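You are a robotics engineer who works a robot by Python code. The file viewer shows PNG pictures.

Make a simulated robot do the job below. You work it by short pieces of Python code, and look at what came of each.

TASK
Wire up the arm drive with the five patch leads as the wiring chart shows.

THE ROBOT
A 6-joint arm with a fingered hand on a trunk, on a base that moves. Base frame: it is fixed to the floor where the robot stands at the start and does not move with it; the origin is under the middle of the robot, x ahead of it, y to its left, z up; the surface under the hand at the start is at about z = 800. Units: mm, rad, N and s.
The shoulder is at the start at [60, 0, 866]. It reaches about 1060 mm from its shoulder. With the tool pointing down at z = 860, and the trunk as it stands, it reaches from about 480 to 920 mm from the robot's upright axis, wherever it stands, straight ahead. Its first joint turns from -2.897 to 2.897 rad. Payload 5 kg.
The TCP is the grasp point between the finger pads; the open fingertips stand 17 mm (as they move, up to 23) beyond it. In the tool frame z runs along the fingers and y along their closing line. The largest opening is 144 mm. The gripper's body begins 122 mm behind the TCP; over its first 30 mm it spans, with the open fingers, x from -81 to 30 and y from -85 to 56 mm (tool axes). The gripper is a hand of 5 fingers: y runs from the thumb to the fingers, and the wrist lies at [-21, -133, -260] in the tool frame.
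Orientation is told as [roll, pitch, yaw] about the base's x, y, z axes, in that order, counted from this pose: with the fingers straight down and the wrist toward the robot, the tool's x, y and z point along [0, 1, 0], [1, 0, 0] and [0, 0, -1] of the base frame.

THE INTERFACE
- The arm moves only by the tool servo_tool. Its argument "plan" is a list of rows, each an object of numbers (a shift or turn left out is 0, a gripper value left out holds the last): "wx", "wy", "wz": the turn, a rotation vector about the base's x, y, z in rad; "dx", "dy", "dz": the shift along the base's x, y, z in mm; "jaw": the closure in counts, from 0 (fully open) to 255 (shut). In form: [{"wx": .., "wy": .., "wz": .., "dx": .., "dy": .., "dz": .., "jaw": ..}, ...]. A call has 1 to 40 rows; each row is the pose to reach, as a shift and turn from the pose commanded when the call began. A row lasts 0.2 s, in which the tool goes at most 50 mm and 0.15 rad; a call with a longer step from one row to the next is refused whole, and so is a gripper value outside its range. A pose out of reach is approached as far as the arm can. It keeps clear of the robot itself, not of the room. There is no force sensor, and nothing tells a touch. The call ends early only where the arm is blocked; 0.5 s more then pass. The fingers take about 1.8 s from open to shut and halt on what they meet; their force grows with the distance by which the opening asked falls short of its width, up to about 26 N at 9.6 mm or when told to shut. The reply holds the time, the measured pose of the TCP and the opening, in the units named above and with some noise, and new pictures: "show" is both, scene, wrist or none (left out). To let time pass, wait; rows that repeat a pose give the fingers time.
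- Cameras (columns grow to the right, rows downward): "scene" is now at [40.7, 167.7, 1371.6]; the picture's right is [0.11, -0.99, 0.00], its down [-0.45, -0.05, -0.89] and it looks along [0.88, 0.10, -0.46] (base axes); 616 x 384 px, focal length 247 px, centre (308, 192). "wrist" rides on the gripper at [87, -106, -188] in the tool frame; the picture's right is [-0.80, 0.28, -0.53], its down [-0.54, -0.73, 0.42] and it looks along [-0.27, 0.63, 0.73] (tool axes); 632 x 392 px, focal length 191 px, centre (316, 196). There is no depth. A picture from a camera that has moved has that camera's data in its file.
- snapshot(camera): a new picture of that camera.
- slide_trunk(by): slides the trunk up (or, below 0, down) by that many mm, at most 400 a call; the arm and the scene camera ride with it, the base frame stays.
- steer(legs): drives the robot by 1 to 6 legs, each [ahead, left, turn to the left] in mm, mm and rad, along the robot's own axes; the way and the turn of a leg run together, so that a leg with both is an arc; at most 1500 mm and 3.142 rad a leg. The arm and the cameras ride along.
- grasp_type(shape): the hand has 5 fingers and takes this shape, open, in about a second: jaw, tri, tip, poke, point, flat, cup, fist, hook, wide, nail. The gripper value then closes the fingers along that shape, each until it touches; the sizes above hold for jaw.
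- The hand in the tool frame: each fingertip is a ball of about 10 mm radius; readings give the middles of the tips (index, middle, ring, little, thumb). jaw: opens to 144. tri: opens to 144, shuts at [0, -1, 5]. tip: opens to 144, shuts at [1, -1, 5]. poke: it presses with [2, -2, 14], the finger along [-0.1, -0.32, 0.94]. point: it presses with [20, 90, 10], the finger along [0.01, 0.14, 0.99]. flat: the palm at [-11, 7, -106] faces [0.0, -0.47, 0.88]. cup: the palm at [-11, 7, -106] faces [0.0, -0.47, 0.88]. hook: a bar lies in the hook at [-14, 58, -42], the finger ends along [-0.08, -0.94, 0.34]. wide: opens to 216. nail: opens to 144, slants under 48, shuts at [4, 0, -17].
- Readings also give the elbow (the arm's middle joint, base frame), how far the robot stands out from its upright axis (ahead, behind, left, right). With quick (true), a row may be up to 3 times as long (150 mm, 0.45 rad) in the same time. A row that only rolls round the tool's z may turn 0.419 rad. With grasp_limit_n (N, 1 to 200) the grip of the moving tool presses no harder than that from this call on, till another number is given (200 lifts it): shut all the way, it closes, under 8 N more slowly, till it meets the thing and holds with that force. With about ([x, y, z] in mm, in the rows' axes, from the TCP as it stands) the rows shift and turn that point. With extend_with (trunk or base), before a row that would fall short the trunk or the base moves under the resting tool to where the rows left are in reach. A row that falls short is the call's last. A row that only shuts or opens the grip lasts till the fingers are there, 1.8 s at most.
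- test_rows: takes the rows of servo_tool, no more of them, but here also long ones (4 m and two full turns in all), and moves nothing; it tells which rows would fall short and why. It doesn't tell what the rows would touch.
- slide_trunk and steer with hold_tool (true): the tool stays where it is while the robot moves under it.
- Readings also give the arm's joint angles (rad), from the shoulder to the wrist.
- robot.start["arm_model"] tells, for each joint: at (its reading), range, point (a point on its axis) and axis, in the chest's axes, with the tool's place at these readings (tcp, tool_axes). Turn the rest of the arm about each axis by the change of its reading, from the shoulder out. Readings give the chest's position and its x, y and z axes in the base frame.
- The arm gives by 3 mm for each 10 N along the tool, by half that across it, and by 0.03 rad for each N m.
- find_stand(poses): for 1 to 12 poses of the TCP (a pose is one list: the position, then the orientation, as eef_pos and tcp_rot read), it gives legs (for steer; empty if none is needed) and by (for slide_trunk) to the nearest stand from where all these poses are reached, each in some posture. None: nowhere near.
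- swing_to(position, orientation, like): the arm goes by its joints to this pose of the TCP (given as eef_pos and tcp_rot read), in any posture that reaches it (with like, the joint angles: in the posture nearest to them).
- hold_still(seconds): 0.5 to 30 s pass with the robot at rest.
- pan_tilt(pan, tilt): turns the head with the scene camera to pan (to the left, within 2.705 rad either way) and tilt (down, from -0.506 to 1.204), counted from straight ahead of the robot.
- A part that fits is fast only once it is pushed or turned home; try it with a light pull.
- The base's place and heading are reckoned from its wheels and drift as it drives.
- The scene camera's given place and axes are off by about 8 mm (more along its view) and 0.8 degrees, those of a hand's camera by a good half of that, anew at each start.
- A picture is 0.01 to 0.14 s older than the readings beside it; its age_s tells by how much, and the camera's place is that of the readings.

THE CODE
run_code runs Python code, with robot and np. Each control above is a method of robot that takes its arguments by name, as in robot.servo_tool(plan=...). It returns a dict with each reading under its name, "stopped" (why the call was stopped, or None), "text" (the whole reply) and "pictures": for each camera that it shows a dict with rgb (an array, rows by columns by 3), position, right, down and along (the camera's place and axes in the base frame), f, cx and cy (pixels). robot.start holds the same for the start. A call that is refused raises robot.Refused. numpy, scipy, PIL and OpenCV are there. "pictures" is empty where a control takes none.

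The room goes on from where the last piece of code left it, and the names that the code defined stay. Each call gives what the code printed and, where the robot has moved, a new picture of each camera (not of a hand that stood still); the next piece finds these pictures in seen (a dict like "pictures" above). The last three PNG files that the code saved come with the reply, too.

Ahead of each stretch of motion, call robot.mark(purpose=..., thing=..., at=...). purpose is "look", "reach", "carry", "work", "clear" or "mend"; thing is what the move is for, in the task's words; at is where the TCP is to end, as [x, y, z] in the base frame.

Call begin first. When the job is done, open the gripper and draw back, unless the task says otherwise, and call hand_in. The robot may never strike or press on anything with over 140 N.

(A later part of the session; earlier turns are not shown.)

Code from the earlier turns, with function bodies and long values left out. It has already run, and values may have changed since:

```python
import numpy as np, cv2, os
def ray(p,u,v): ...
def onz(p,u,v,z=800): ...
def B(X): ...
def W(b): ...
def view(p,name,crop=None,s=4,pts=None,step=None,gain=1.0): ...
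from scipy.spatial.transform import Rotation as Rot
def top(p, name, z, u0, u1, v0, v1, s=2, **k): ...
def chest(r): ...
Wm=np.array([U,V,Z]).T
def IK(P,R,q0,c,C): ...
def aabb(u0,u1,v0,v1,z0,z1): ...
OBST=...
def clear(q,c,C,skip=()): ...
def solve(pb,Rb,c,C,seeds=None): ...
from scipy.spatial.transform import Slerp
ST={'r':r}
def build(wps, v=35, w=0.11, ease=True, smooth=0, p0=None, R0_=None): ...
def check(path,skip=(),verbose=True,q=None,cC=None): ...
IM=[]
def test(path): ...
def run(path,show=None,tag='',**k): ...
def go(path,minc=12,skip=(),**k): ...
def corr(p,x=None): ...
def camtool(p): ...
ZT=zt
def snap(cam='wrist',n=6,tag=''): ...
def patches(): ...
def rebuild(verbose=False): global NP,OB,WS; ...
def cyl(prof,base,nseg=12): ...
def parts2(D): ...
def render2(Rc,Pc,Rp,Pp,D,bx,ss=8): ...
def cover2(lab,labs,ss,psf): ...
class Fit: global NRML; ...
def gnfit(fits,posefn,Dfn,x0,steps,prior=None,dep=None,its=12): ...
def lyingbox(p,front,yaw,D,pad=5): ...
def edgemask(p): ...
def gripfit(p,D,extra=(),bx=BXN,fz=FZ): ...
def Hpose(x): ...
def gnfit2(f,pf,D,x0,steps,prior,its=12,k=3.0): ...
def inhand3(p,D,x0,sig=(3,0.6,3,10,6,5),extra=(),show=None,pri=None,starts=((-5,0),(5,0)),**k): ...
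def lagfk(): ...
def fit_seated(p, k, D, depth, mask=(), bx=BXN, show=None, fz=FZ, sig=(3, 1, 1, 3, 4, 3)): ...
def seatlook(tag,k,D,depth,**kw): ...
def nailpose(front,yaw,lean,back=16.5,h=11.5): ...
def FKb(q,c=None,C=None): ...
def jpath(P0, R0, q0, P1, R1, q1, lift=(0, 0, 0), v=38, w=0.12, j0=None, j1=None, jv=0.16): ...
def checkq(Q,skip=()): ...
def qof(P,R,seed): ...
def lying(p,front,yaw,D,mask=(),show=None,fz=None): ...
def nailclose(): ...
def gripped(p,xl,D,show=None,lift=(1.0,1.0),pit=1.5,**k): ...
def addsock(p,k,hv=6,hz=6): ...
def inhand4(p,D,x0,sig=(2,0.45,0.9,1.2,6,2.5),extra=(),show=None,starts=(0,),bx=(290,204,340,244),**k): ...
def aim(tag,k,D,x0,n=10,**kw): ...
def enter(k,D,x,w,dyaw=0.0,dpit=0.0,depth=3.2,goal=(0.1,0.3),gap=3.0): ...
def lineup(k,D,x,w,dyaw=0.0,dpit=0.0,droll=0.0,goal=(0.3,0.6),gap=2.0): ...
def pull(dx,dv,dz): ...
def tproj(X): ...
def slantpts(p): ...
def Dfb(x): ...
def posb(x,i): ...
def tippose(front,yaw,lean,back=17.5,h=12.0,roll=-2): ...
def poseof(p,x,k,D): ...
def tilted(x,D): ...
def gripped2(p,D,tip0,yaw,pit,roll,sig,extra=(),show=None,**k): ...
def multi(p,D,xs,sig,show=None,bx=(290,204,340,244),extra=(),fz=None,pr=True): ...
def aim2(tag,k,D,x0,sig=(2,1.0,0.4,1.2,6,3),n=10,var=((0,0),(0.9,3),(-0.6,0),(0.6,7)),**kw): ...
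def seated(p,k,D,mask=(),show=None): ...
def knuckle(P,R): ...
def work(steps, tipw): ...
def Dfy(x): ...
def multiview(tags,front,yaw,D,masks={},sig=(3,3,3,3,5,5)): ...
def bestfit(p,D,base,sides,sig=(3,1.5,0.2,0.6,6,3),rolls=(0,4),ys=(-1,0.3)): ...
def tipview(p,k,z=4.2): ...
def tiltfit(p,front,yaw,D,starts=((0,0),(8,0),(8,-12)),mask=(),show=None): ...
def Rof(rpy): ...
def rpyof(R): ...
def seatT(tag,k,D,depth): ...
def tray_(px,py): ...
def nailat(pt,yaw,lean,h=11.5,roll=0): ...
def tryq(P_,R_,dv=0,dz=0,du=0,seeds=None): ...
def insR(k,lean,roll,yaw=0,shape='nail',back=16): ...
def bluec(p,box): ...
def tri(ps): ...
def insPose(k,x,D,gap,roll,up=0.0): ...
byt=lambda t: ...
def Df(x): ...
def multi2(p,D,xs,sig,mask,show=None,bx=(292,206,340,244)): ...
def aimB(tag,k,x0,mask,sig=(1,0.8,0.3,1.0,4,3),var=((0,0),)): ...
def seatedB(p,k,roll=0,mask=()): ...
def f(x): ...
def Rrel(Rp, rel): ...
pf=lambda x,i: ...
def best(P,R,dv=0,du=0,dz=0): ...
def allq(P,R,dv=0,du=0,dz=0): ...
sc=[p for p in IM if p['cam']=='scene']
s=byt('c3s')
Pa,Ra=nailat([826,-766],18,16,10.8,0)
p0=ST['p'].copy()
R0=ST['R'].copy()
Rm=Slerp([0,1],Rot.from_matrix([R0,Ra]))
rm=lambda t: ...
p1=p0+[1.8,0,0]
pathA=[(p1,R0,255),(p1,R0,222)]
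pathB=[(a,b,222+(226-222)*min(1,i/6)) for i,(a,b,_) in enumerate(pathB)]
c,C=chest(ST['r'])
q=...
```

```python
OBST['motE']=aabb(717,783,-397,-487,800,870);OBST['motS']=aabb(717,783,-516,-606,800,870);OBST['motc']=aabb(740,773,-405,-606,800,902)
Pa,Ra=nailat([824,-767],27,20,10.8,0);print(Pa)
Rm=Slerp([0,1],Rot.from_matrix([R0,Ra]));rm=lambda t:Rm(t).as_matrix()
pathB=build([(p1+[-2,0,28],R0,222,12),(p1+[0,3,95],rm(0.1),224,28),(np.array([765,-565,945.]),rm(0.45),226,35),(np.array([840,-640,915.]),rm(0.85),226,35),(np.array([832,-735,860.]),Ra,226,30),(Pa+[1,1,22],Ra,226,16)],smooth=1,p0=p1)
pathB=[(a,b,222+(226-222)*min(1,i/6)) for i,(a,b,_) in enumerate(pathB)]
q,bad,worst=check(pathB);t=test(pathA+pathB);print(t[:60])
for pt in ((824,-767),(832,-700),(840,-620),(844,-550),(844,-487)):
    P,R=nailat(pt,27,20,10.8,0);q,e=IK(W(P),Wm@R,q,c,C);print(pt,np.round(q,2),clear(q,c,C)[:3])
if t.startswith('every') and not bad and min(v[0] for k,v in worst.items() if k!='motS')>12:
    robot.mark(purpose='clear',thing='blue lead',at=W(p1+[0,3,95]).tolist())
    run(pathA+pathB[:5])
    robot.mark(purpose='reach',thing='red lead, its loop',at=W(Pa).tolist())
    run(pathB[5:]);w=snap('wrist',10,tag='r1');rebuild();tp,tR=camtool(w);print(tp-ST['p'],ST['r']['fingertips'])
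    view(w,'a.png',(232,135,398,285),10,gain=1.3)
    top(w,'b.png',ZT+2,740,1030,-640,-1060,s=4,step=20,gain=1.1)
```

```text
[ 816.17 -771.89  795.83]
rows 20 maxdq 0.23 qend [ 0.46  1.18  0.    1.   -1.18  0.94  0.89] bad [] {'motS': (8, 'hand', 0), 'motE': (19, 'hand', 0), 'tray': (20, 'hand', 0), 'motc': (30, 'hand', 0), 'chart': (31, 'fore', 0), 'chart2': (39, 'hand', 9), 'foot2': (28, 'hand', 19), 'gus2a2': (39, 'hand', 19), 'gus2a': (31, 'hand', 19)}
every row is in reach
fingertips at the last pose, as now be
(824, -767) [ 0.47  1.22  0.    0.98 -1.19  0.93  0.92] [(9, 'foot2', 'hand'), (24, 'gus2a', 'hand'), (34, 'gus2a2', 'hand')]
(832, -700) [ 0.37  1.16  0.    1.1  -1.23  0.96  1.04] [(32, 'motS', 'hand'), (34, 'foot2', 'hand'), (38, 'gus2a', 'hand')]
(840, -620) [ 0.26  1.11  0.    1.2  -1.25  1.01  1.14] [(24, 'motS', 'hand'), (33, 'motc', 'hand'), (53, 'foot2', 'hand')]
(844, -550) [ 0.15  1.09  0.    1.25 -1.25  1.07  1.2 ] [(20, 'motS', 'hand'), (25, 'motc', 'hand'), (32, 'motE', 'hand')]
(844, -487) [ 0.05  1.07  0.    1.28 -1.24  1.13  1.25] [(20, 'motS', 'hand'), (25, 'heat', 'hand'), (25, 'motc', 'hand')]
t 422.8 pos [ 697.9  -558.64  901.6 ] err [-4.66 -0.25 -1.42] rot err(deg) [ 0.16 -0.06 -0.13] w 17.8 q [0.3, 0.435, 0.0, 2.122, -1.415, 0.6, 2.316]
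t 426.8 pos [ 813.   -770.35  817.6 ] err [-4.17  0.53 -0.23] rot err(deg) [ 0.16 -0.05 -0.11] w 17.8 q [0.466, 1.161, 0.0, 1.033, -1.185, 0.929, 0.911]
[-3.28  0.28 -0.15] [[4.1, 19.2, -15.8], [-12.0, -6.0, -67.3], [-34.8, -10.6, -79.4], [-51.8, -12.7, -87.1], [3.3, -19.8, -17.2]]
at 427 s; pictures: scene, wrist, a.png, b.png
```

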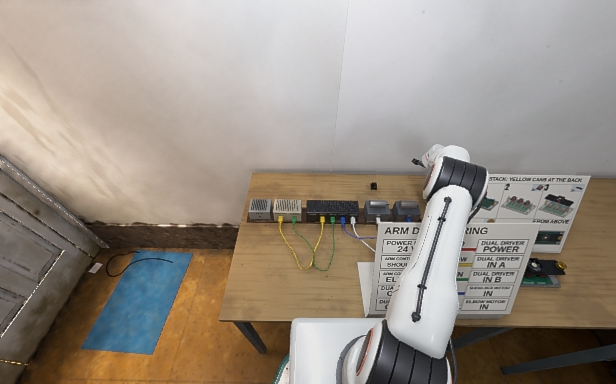

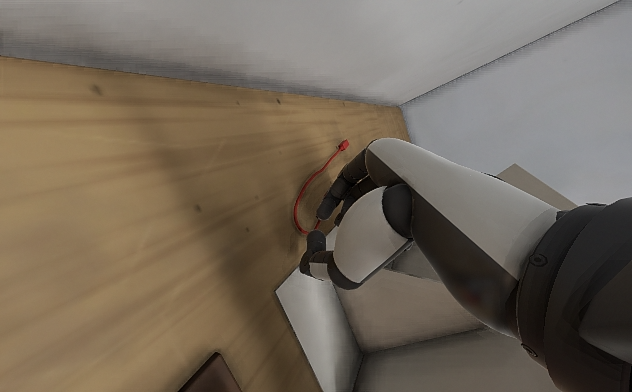

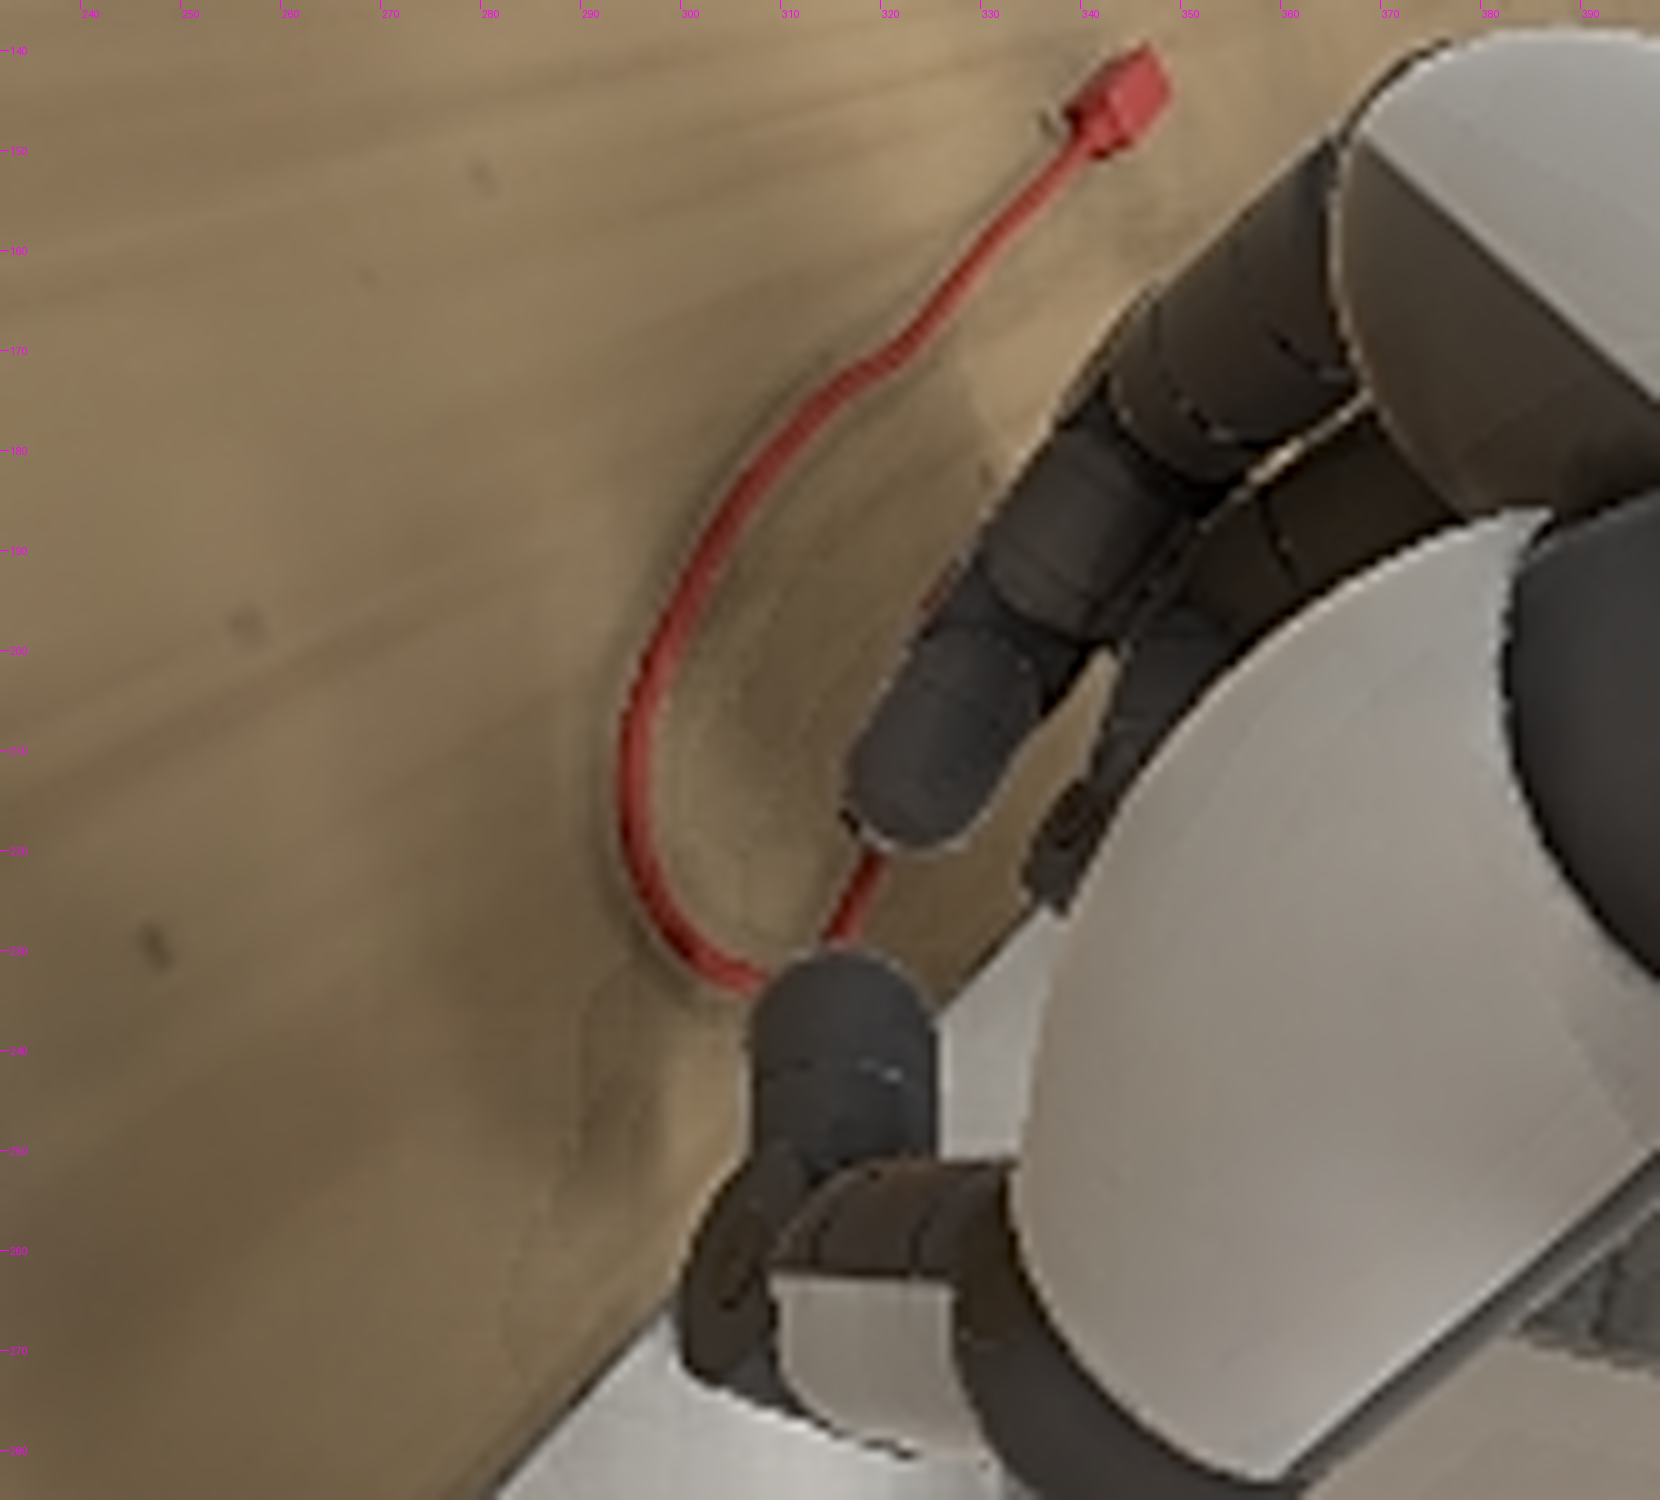

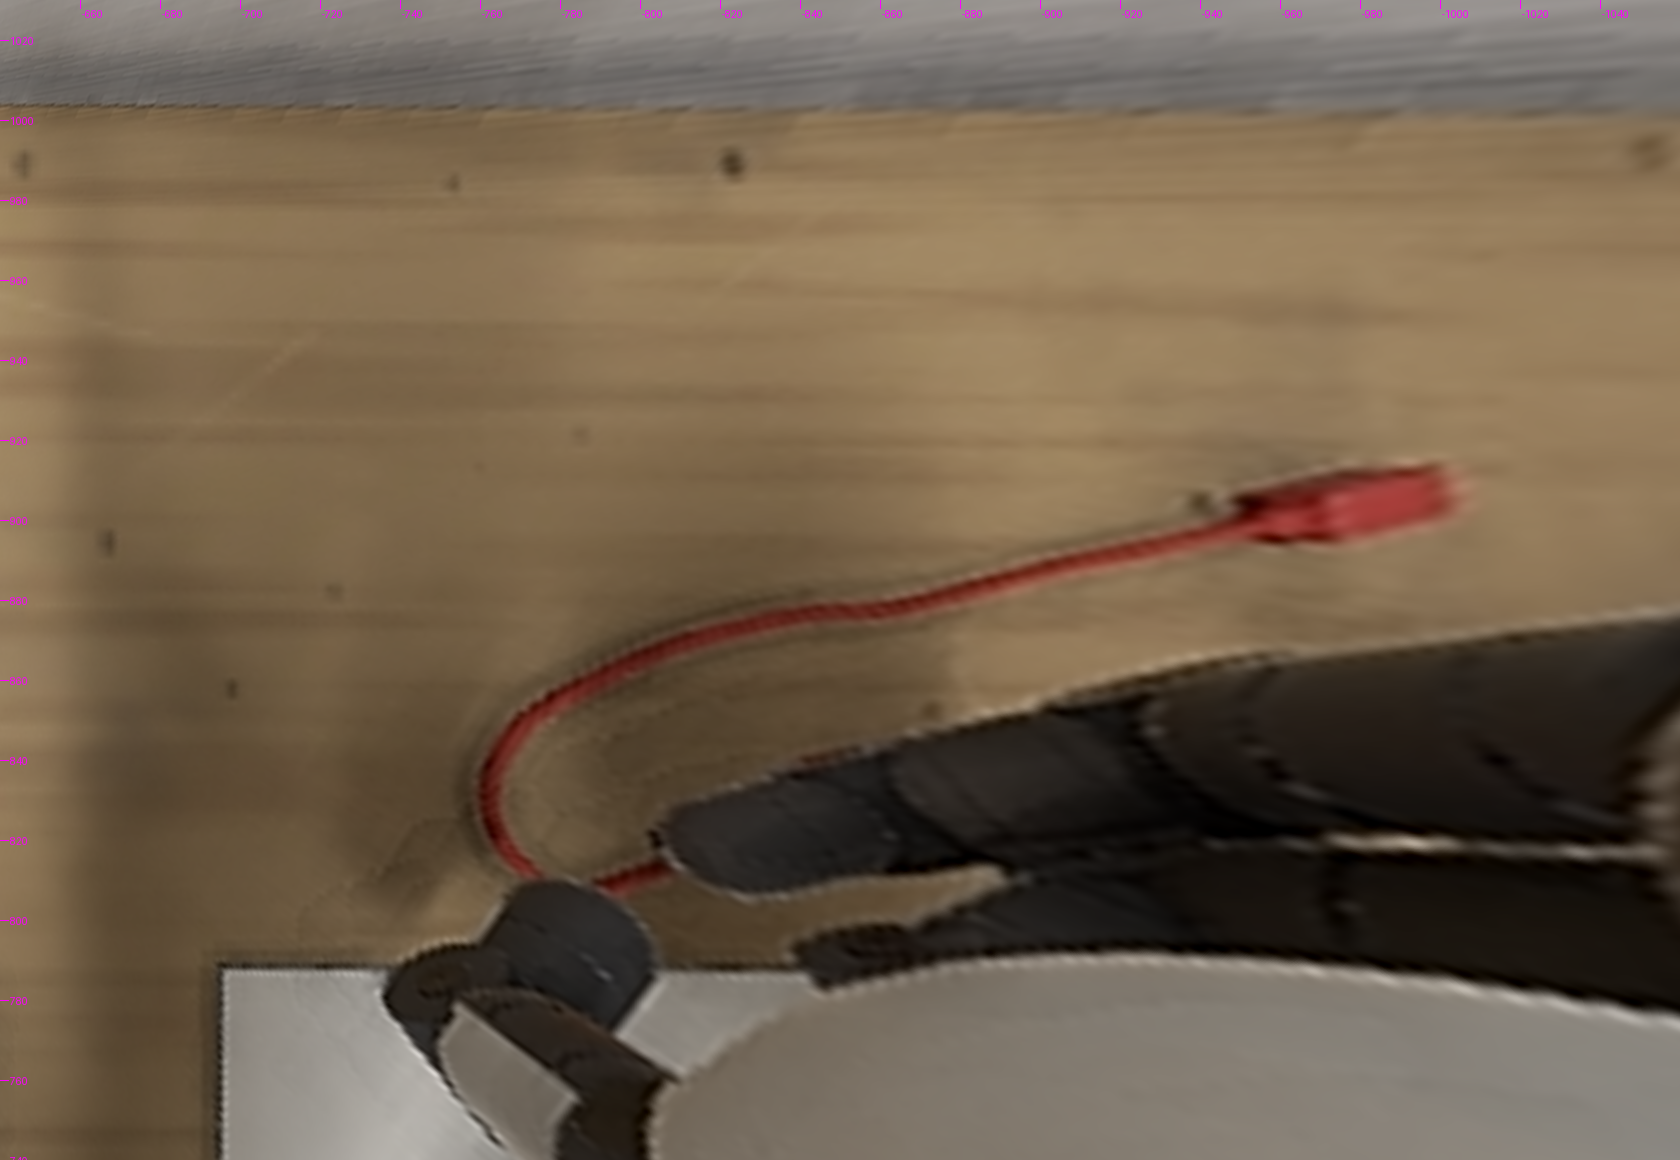

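```python
IDX=np.array([4.1,19.2,-15.8]);THB=np.array([3.3,-19.8,-17.2]);lag=np.array([-3.0,0.3,0.3])
def idxat(u,v,h=10.0,R=None):
    R=Ra if R is None else R;return np.array([u,v,ZT+h])-R@IDX-lag
Pd=idxat(834,-783);print(Pd,Pd+lag+Ra@THB)
path=build([(Pd+[0,0,8],Ra,226,9),(Pd,Ra,226,4)],ease=False);run(path)
w=snap('wrist',8,tag='r2');rebuild();tp,tR=camtool(w);print('idx',tp+tR@np.array(ST['r']['fingertips'][0])-[0,0,ZT],'thumb',tp+tR@np.array(ST['r']['fingertips'][4])-[0,0,ZT],tp-ST['p'])
view(w,'a.png',(262,175,368,265),14,gain=1.5)
```

```text
[ 820.04 -770.4   796.11] [ 816.05 -748.37  811.45]
t 428.0 pos [ 816.89 -769.15  797.4 ] err [-3.15  1.24  1.29] rot err(deg) [ 0.05 -0.11 -0.11] w 17.5 q [0.463, 1.213, 0.0, 0.99, -1.19, 0.927, 0.925]
idx [ 834.95 -782.34   11.32] thumb [ 817.01 -747.71   12.85] [-2.    0.97  1.58]
at 428 s; pictures: scene, wrist, a.png
```

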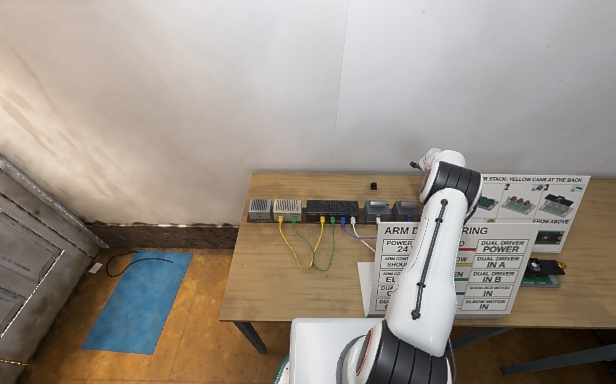

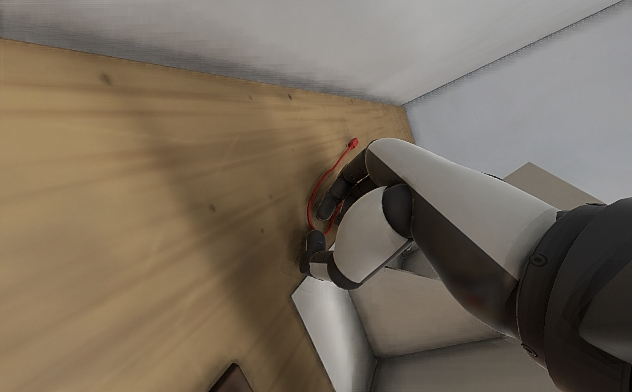

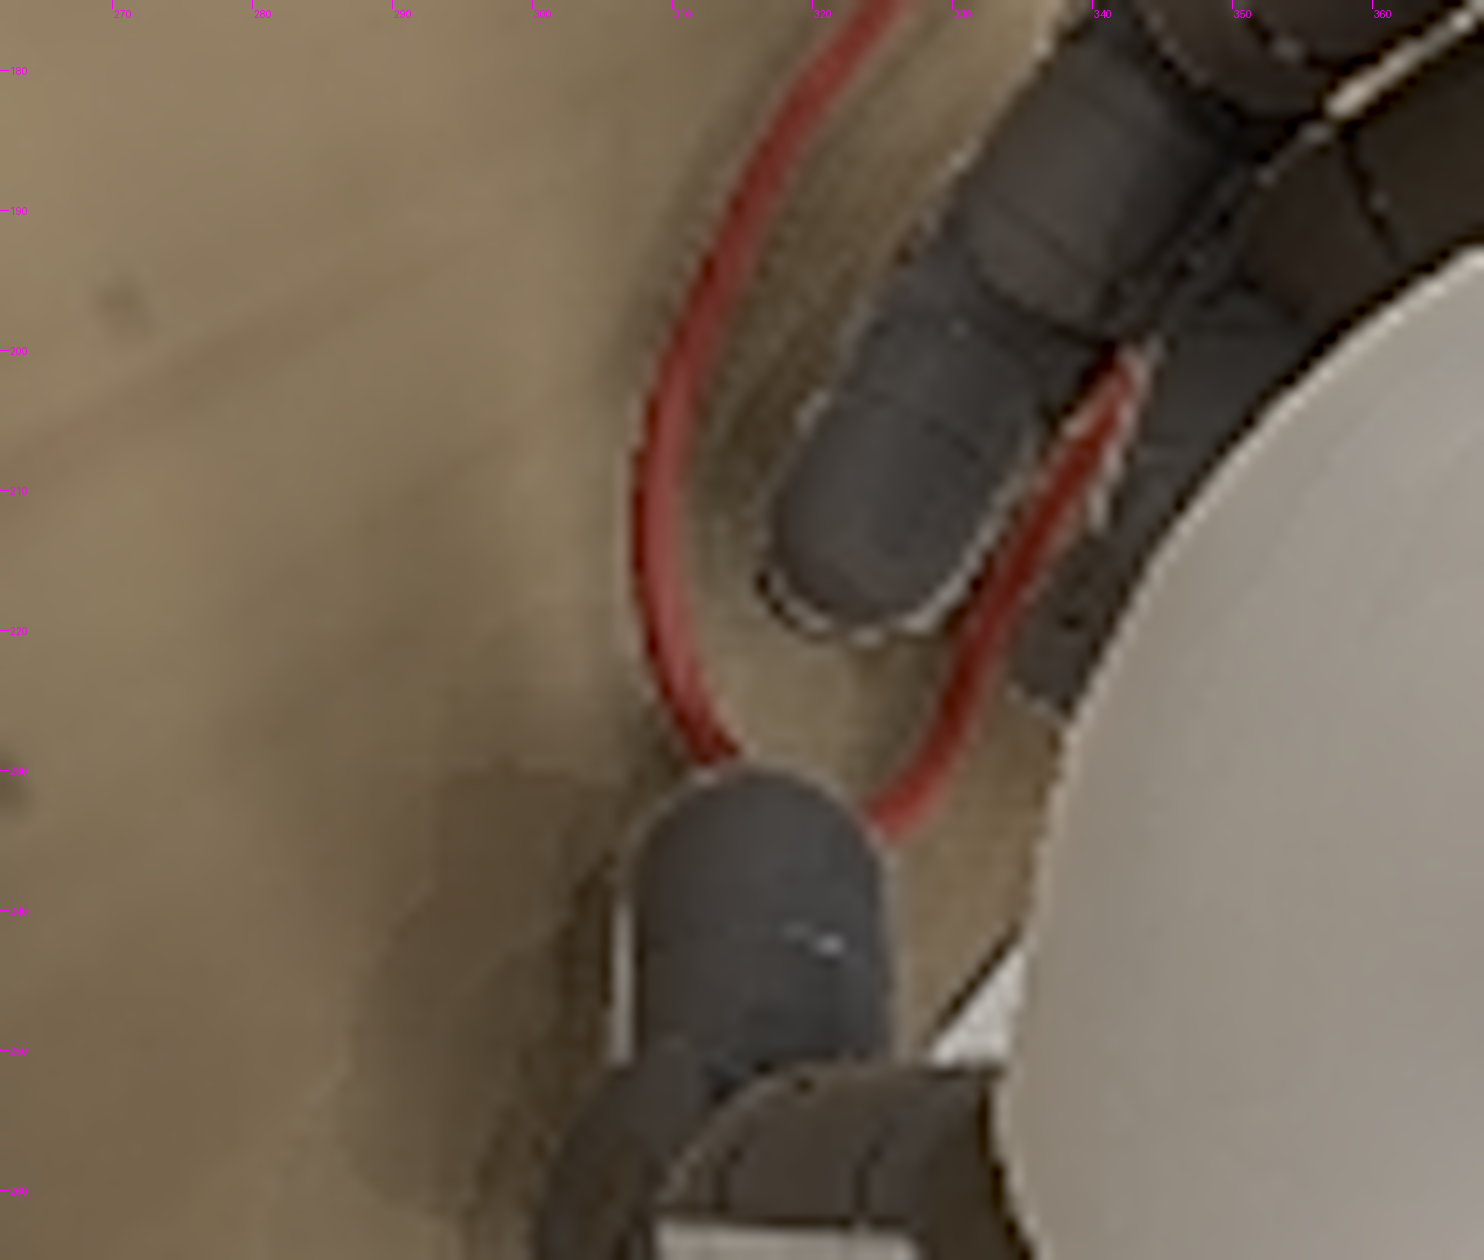

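```python
robot.mark(purpose='work',thing='red lead, drawn out by its loop',at=W(idxat(850,-505)).tolist())
path=build([(idxat(834,-772,9.4),Ra,226,7),(idxat(840,-683,9.4),Ra,226,16)],smooth=1);go(path,minc=7)
w=snap('wrist',8,tag='r3');rebuild();tp,tR=camtool(w);print('idx',tp+tR@np.array(ST['r']['fingertips'][0])-[0,0,ZT],tp-ST['p'])
view(w,'a.png',(262,125,388,265),10,gain=1.5);top(w,'b.png',ZT+2,740,1030,-600,-1020,s=4,step=20,gain=1.2)
```

```text
Traceback (most recent call last):
  File "code361", line 2, in <module>
    path=build([(idxat(834,-772,9.4),Ra,226,7),(idxat(840,-683,9.4),Ra,226,16)],smooth=1);go(path,minc=7)
                                                                                          ~~^^^^^^^^^^^^^
  File "code44", line 6, in go
    q,bad,worst=check(path,skip);t=test(path)
                ~~~~~^^^^^^^^^^^
  File "code17", line 38, in check
    q2,e=IK(W(p),Wm@R,q,c,C);mq=max(mq,np.abs(q2-q).max());q=q2
         ~~^^^^^^^^^^^^^^^^^
  File "code14", line 9, in IK
    x=np.array(q0,float)[IDX]
      ~~~~~~~~~~~~~~~~~~^^^^^
IndexError: arrays used as indices must be of integer (or boolean) type
at 428 s; pictures: none, as the robot has not moved
```

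```python
import types
fn=[(k,v) for k,v in list(globals().items()) if isinstance(v,types.FunctionType)]
def names(co):
    s=set(co.co_names)
    for k in co.co_consts:
        if isinstance(k,types.CodeType): s|=names(k)
    return s
for nm in ('IDX','THB','lag','Pa','Ra','Pd','Rm','rm','Rp','gp','Pg','Rg','TIPC','loc','S','Pi','Ri','best','allq','Rrel','xb','L_','W_','H_','I1','I2','cand','sc','p0','p1','R0','P_','R_'):
    u=[k for k,v in fn if nm in names(v.__code__)]
    if u: print(nm,u)
```

```text
IDX ['IK', 'idxat']
lag ['idxat']
Ra ['idxat']
Rm ['rm']
loc ['f']
at 428 s; pictures: none, as the robot has not moved
```

```python
IDX=[0,1,3,4,5,6];ITIP=np.array([4.1,19.2,-15.8])
def idxat(u,v,h=10.0,R=None):
    R=Ra if R is None else R;return np.array([u,v,ZT+h])-R@ITIP-lag
c,C=chest(ST['r']);print(IK(W(ST['p']),Wm@ST['R'],ST['r']['joint angles'],c,C),ST['r']['joint angles'])
path=build([(idxat(834,-772,9.4),Ra,226,7),(idxat(840,-683,9.4),Ra,226,16)],smooth=1);go(path,minc=7)
w=snap('wrist',8,tag='r3');rebuild();tp,tR=camtool(w);print('idx',tp+tR@np.array(ST['r']['fingertips'][0])-[0,0,ZT],tp-ST['p'])
view(w,'a.png',(262,125,388,265),10,gain=1.5);top(w,'b.png',ZT+2,740,1030,-600,-1020,s=4,step=20,gain=1.2)
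```

```text
(array([ 0.46,  1.23,  0.  ,  0.97, -1.19,  0.94,  0.91]), np.float64(6.950861930937314e-08)) [0.463, 1.213, 0.0, 0.99, -1.19, 0.927, 0.925]
rows 9 maxdq 0.03 qend [ 0.32  1.13  0.    1.16 -1.25  0.97  1.09] bad [] {'foot2': (12, 'hand', 0), 'gus2a': (24, 'hand', 2), 'gus2a2': (37, 'hand', 0), 'chart2': (49, 'wrist', 0), 'motc': (31, 'hand', 8), 'motS': (21, 'hand', 8)}
t 430.3 pos [ 824.39 -672.    798.  ] err [-1.65 -1.6   2.47] rot err(deg) [-0.1  -0.44 -0.17] w 16.6 q [0.326, 1.117, 0.0, 1.18, -1.251, 0.965, 1.108]
idx [ 841.43 -685.2     9.98] [-1.15 -1.52  2.68]
at 430 s; pictures: scene, wrist, a.png, b.png
```

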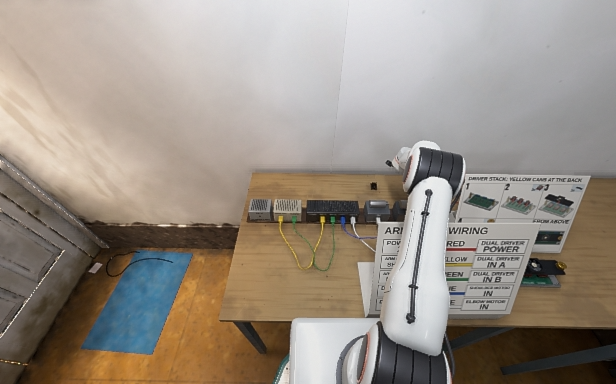

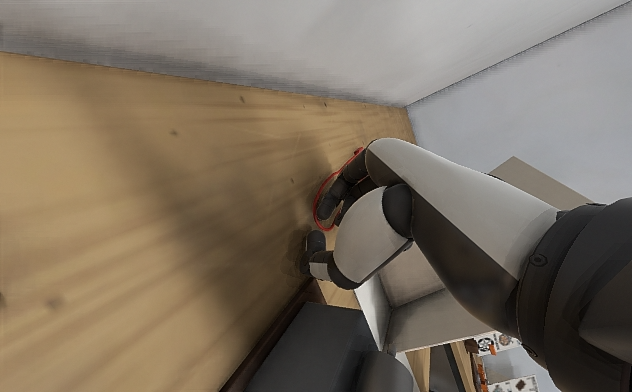

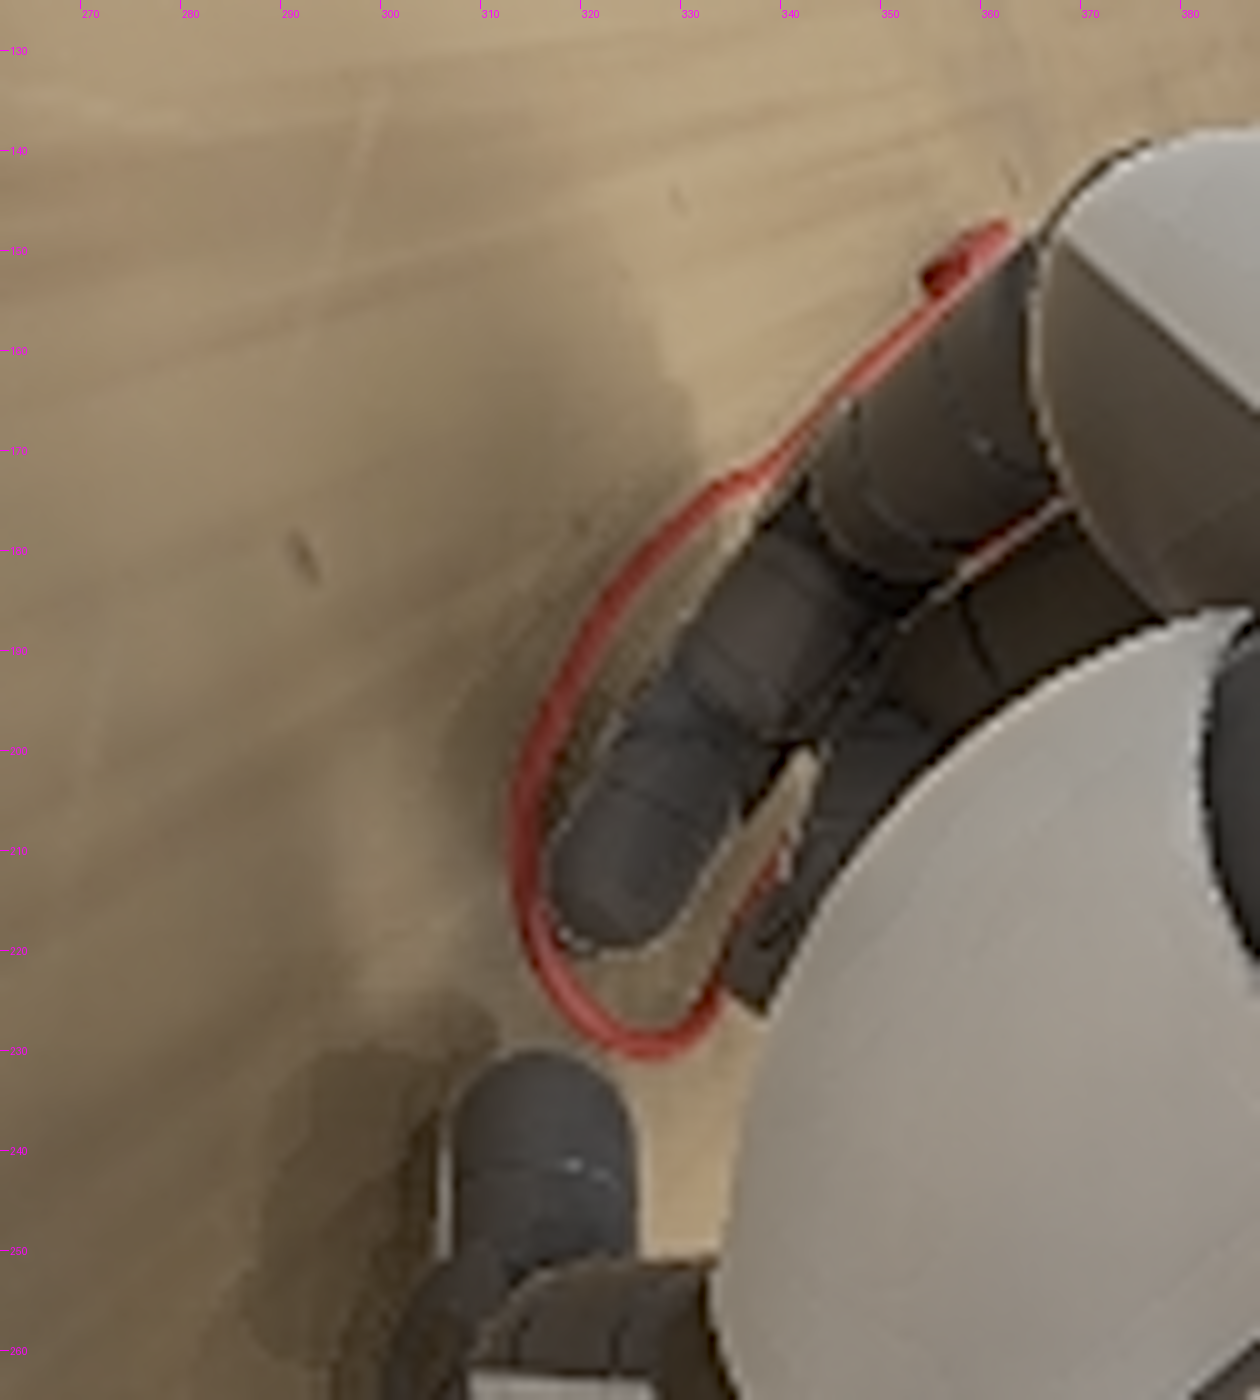

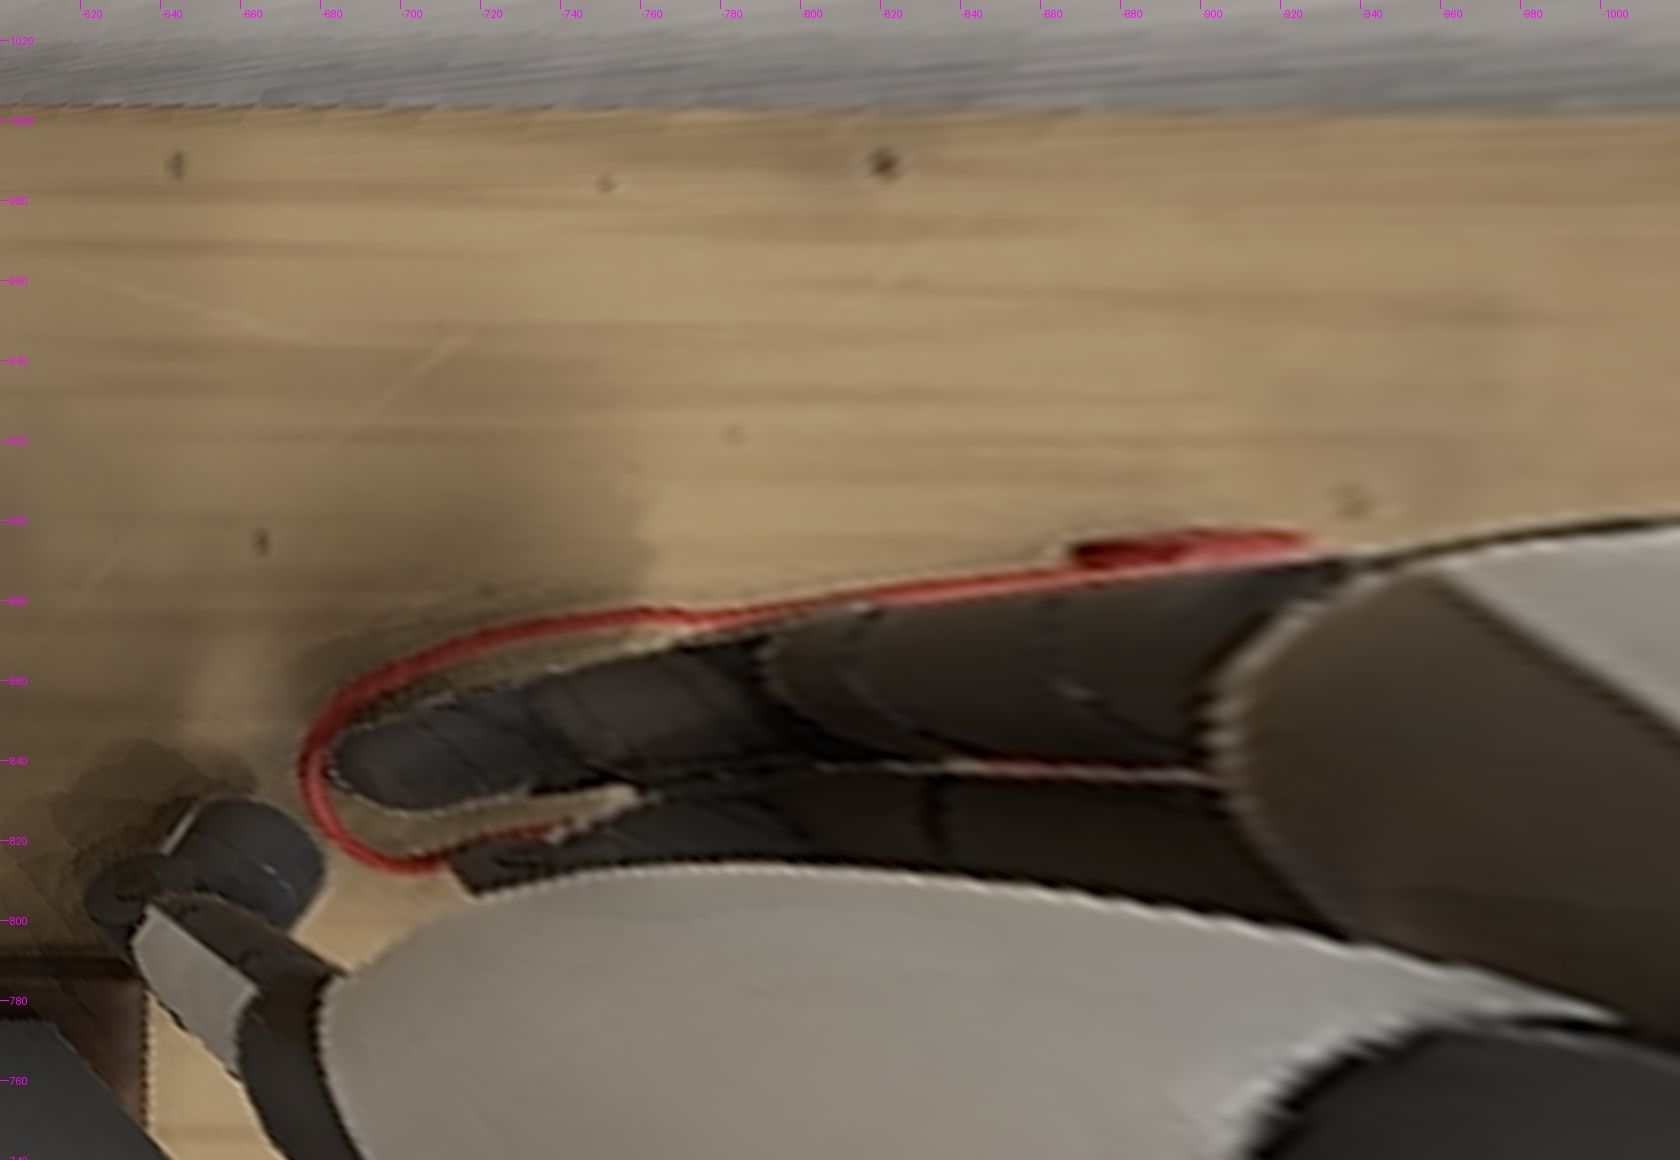

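```python
path=build([(idxat(847,-630,10.3),Ra,226,18),(idxat(852,-570,10.4),Ra,226,20),(idxat(852,-503,10.4),Ra,226,18)],smooth=1);go(path,minc=10)
w=snap('wrist',8,tag='r4');rebuild();tp,tR=camtool(w);print('idx',tp+tR@np.array(ST['r']['fingertips'][0])-[0,0,ZT],tp-ST['p'])
view(w,'a.png',(262,125,388,265),10,gain=1.5);top(w,'b.png',ZT+2,740,1030,-420,-840,s=4,step=20,gain=1.2)
s=snap('scene',6,tag='r4s');view(s,'c.png',(350,150,500,240),12,gain=1.2)
```

```text
rows 12 maxdq 0.03 qend [ 0.05  1.07  0.    1.28 -1.24  1.13  1.25] bad [] {'motS': (20, 'hand', 0), 'motc': (25, 'hand', 4), 'foot2': (41, 'hand', 0), 'heat': (25, 'hand', 11), 'motE': (30, 'hand', 8), 'dev': (59, 'hand', 11)}
t 433.1 pos [ 835.29 -489.14  797.4 ] err [-2.74  1.25  0.88] rot err(deg) [-0.1  -0.44 -0.17] w 17.7 q [0.049, 1.063, 0.0, 1.29, -1.241, 1.127, 1.265]
idx [ 853.34 -501.26   11.96] [-1.23  1.39  1.48]
at 433 s; pictures: scene, wrist, a.png, b.png, c.png
```

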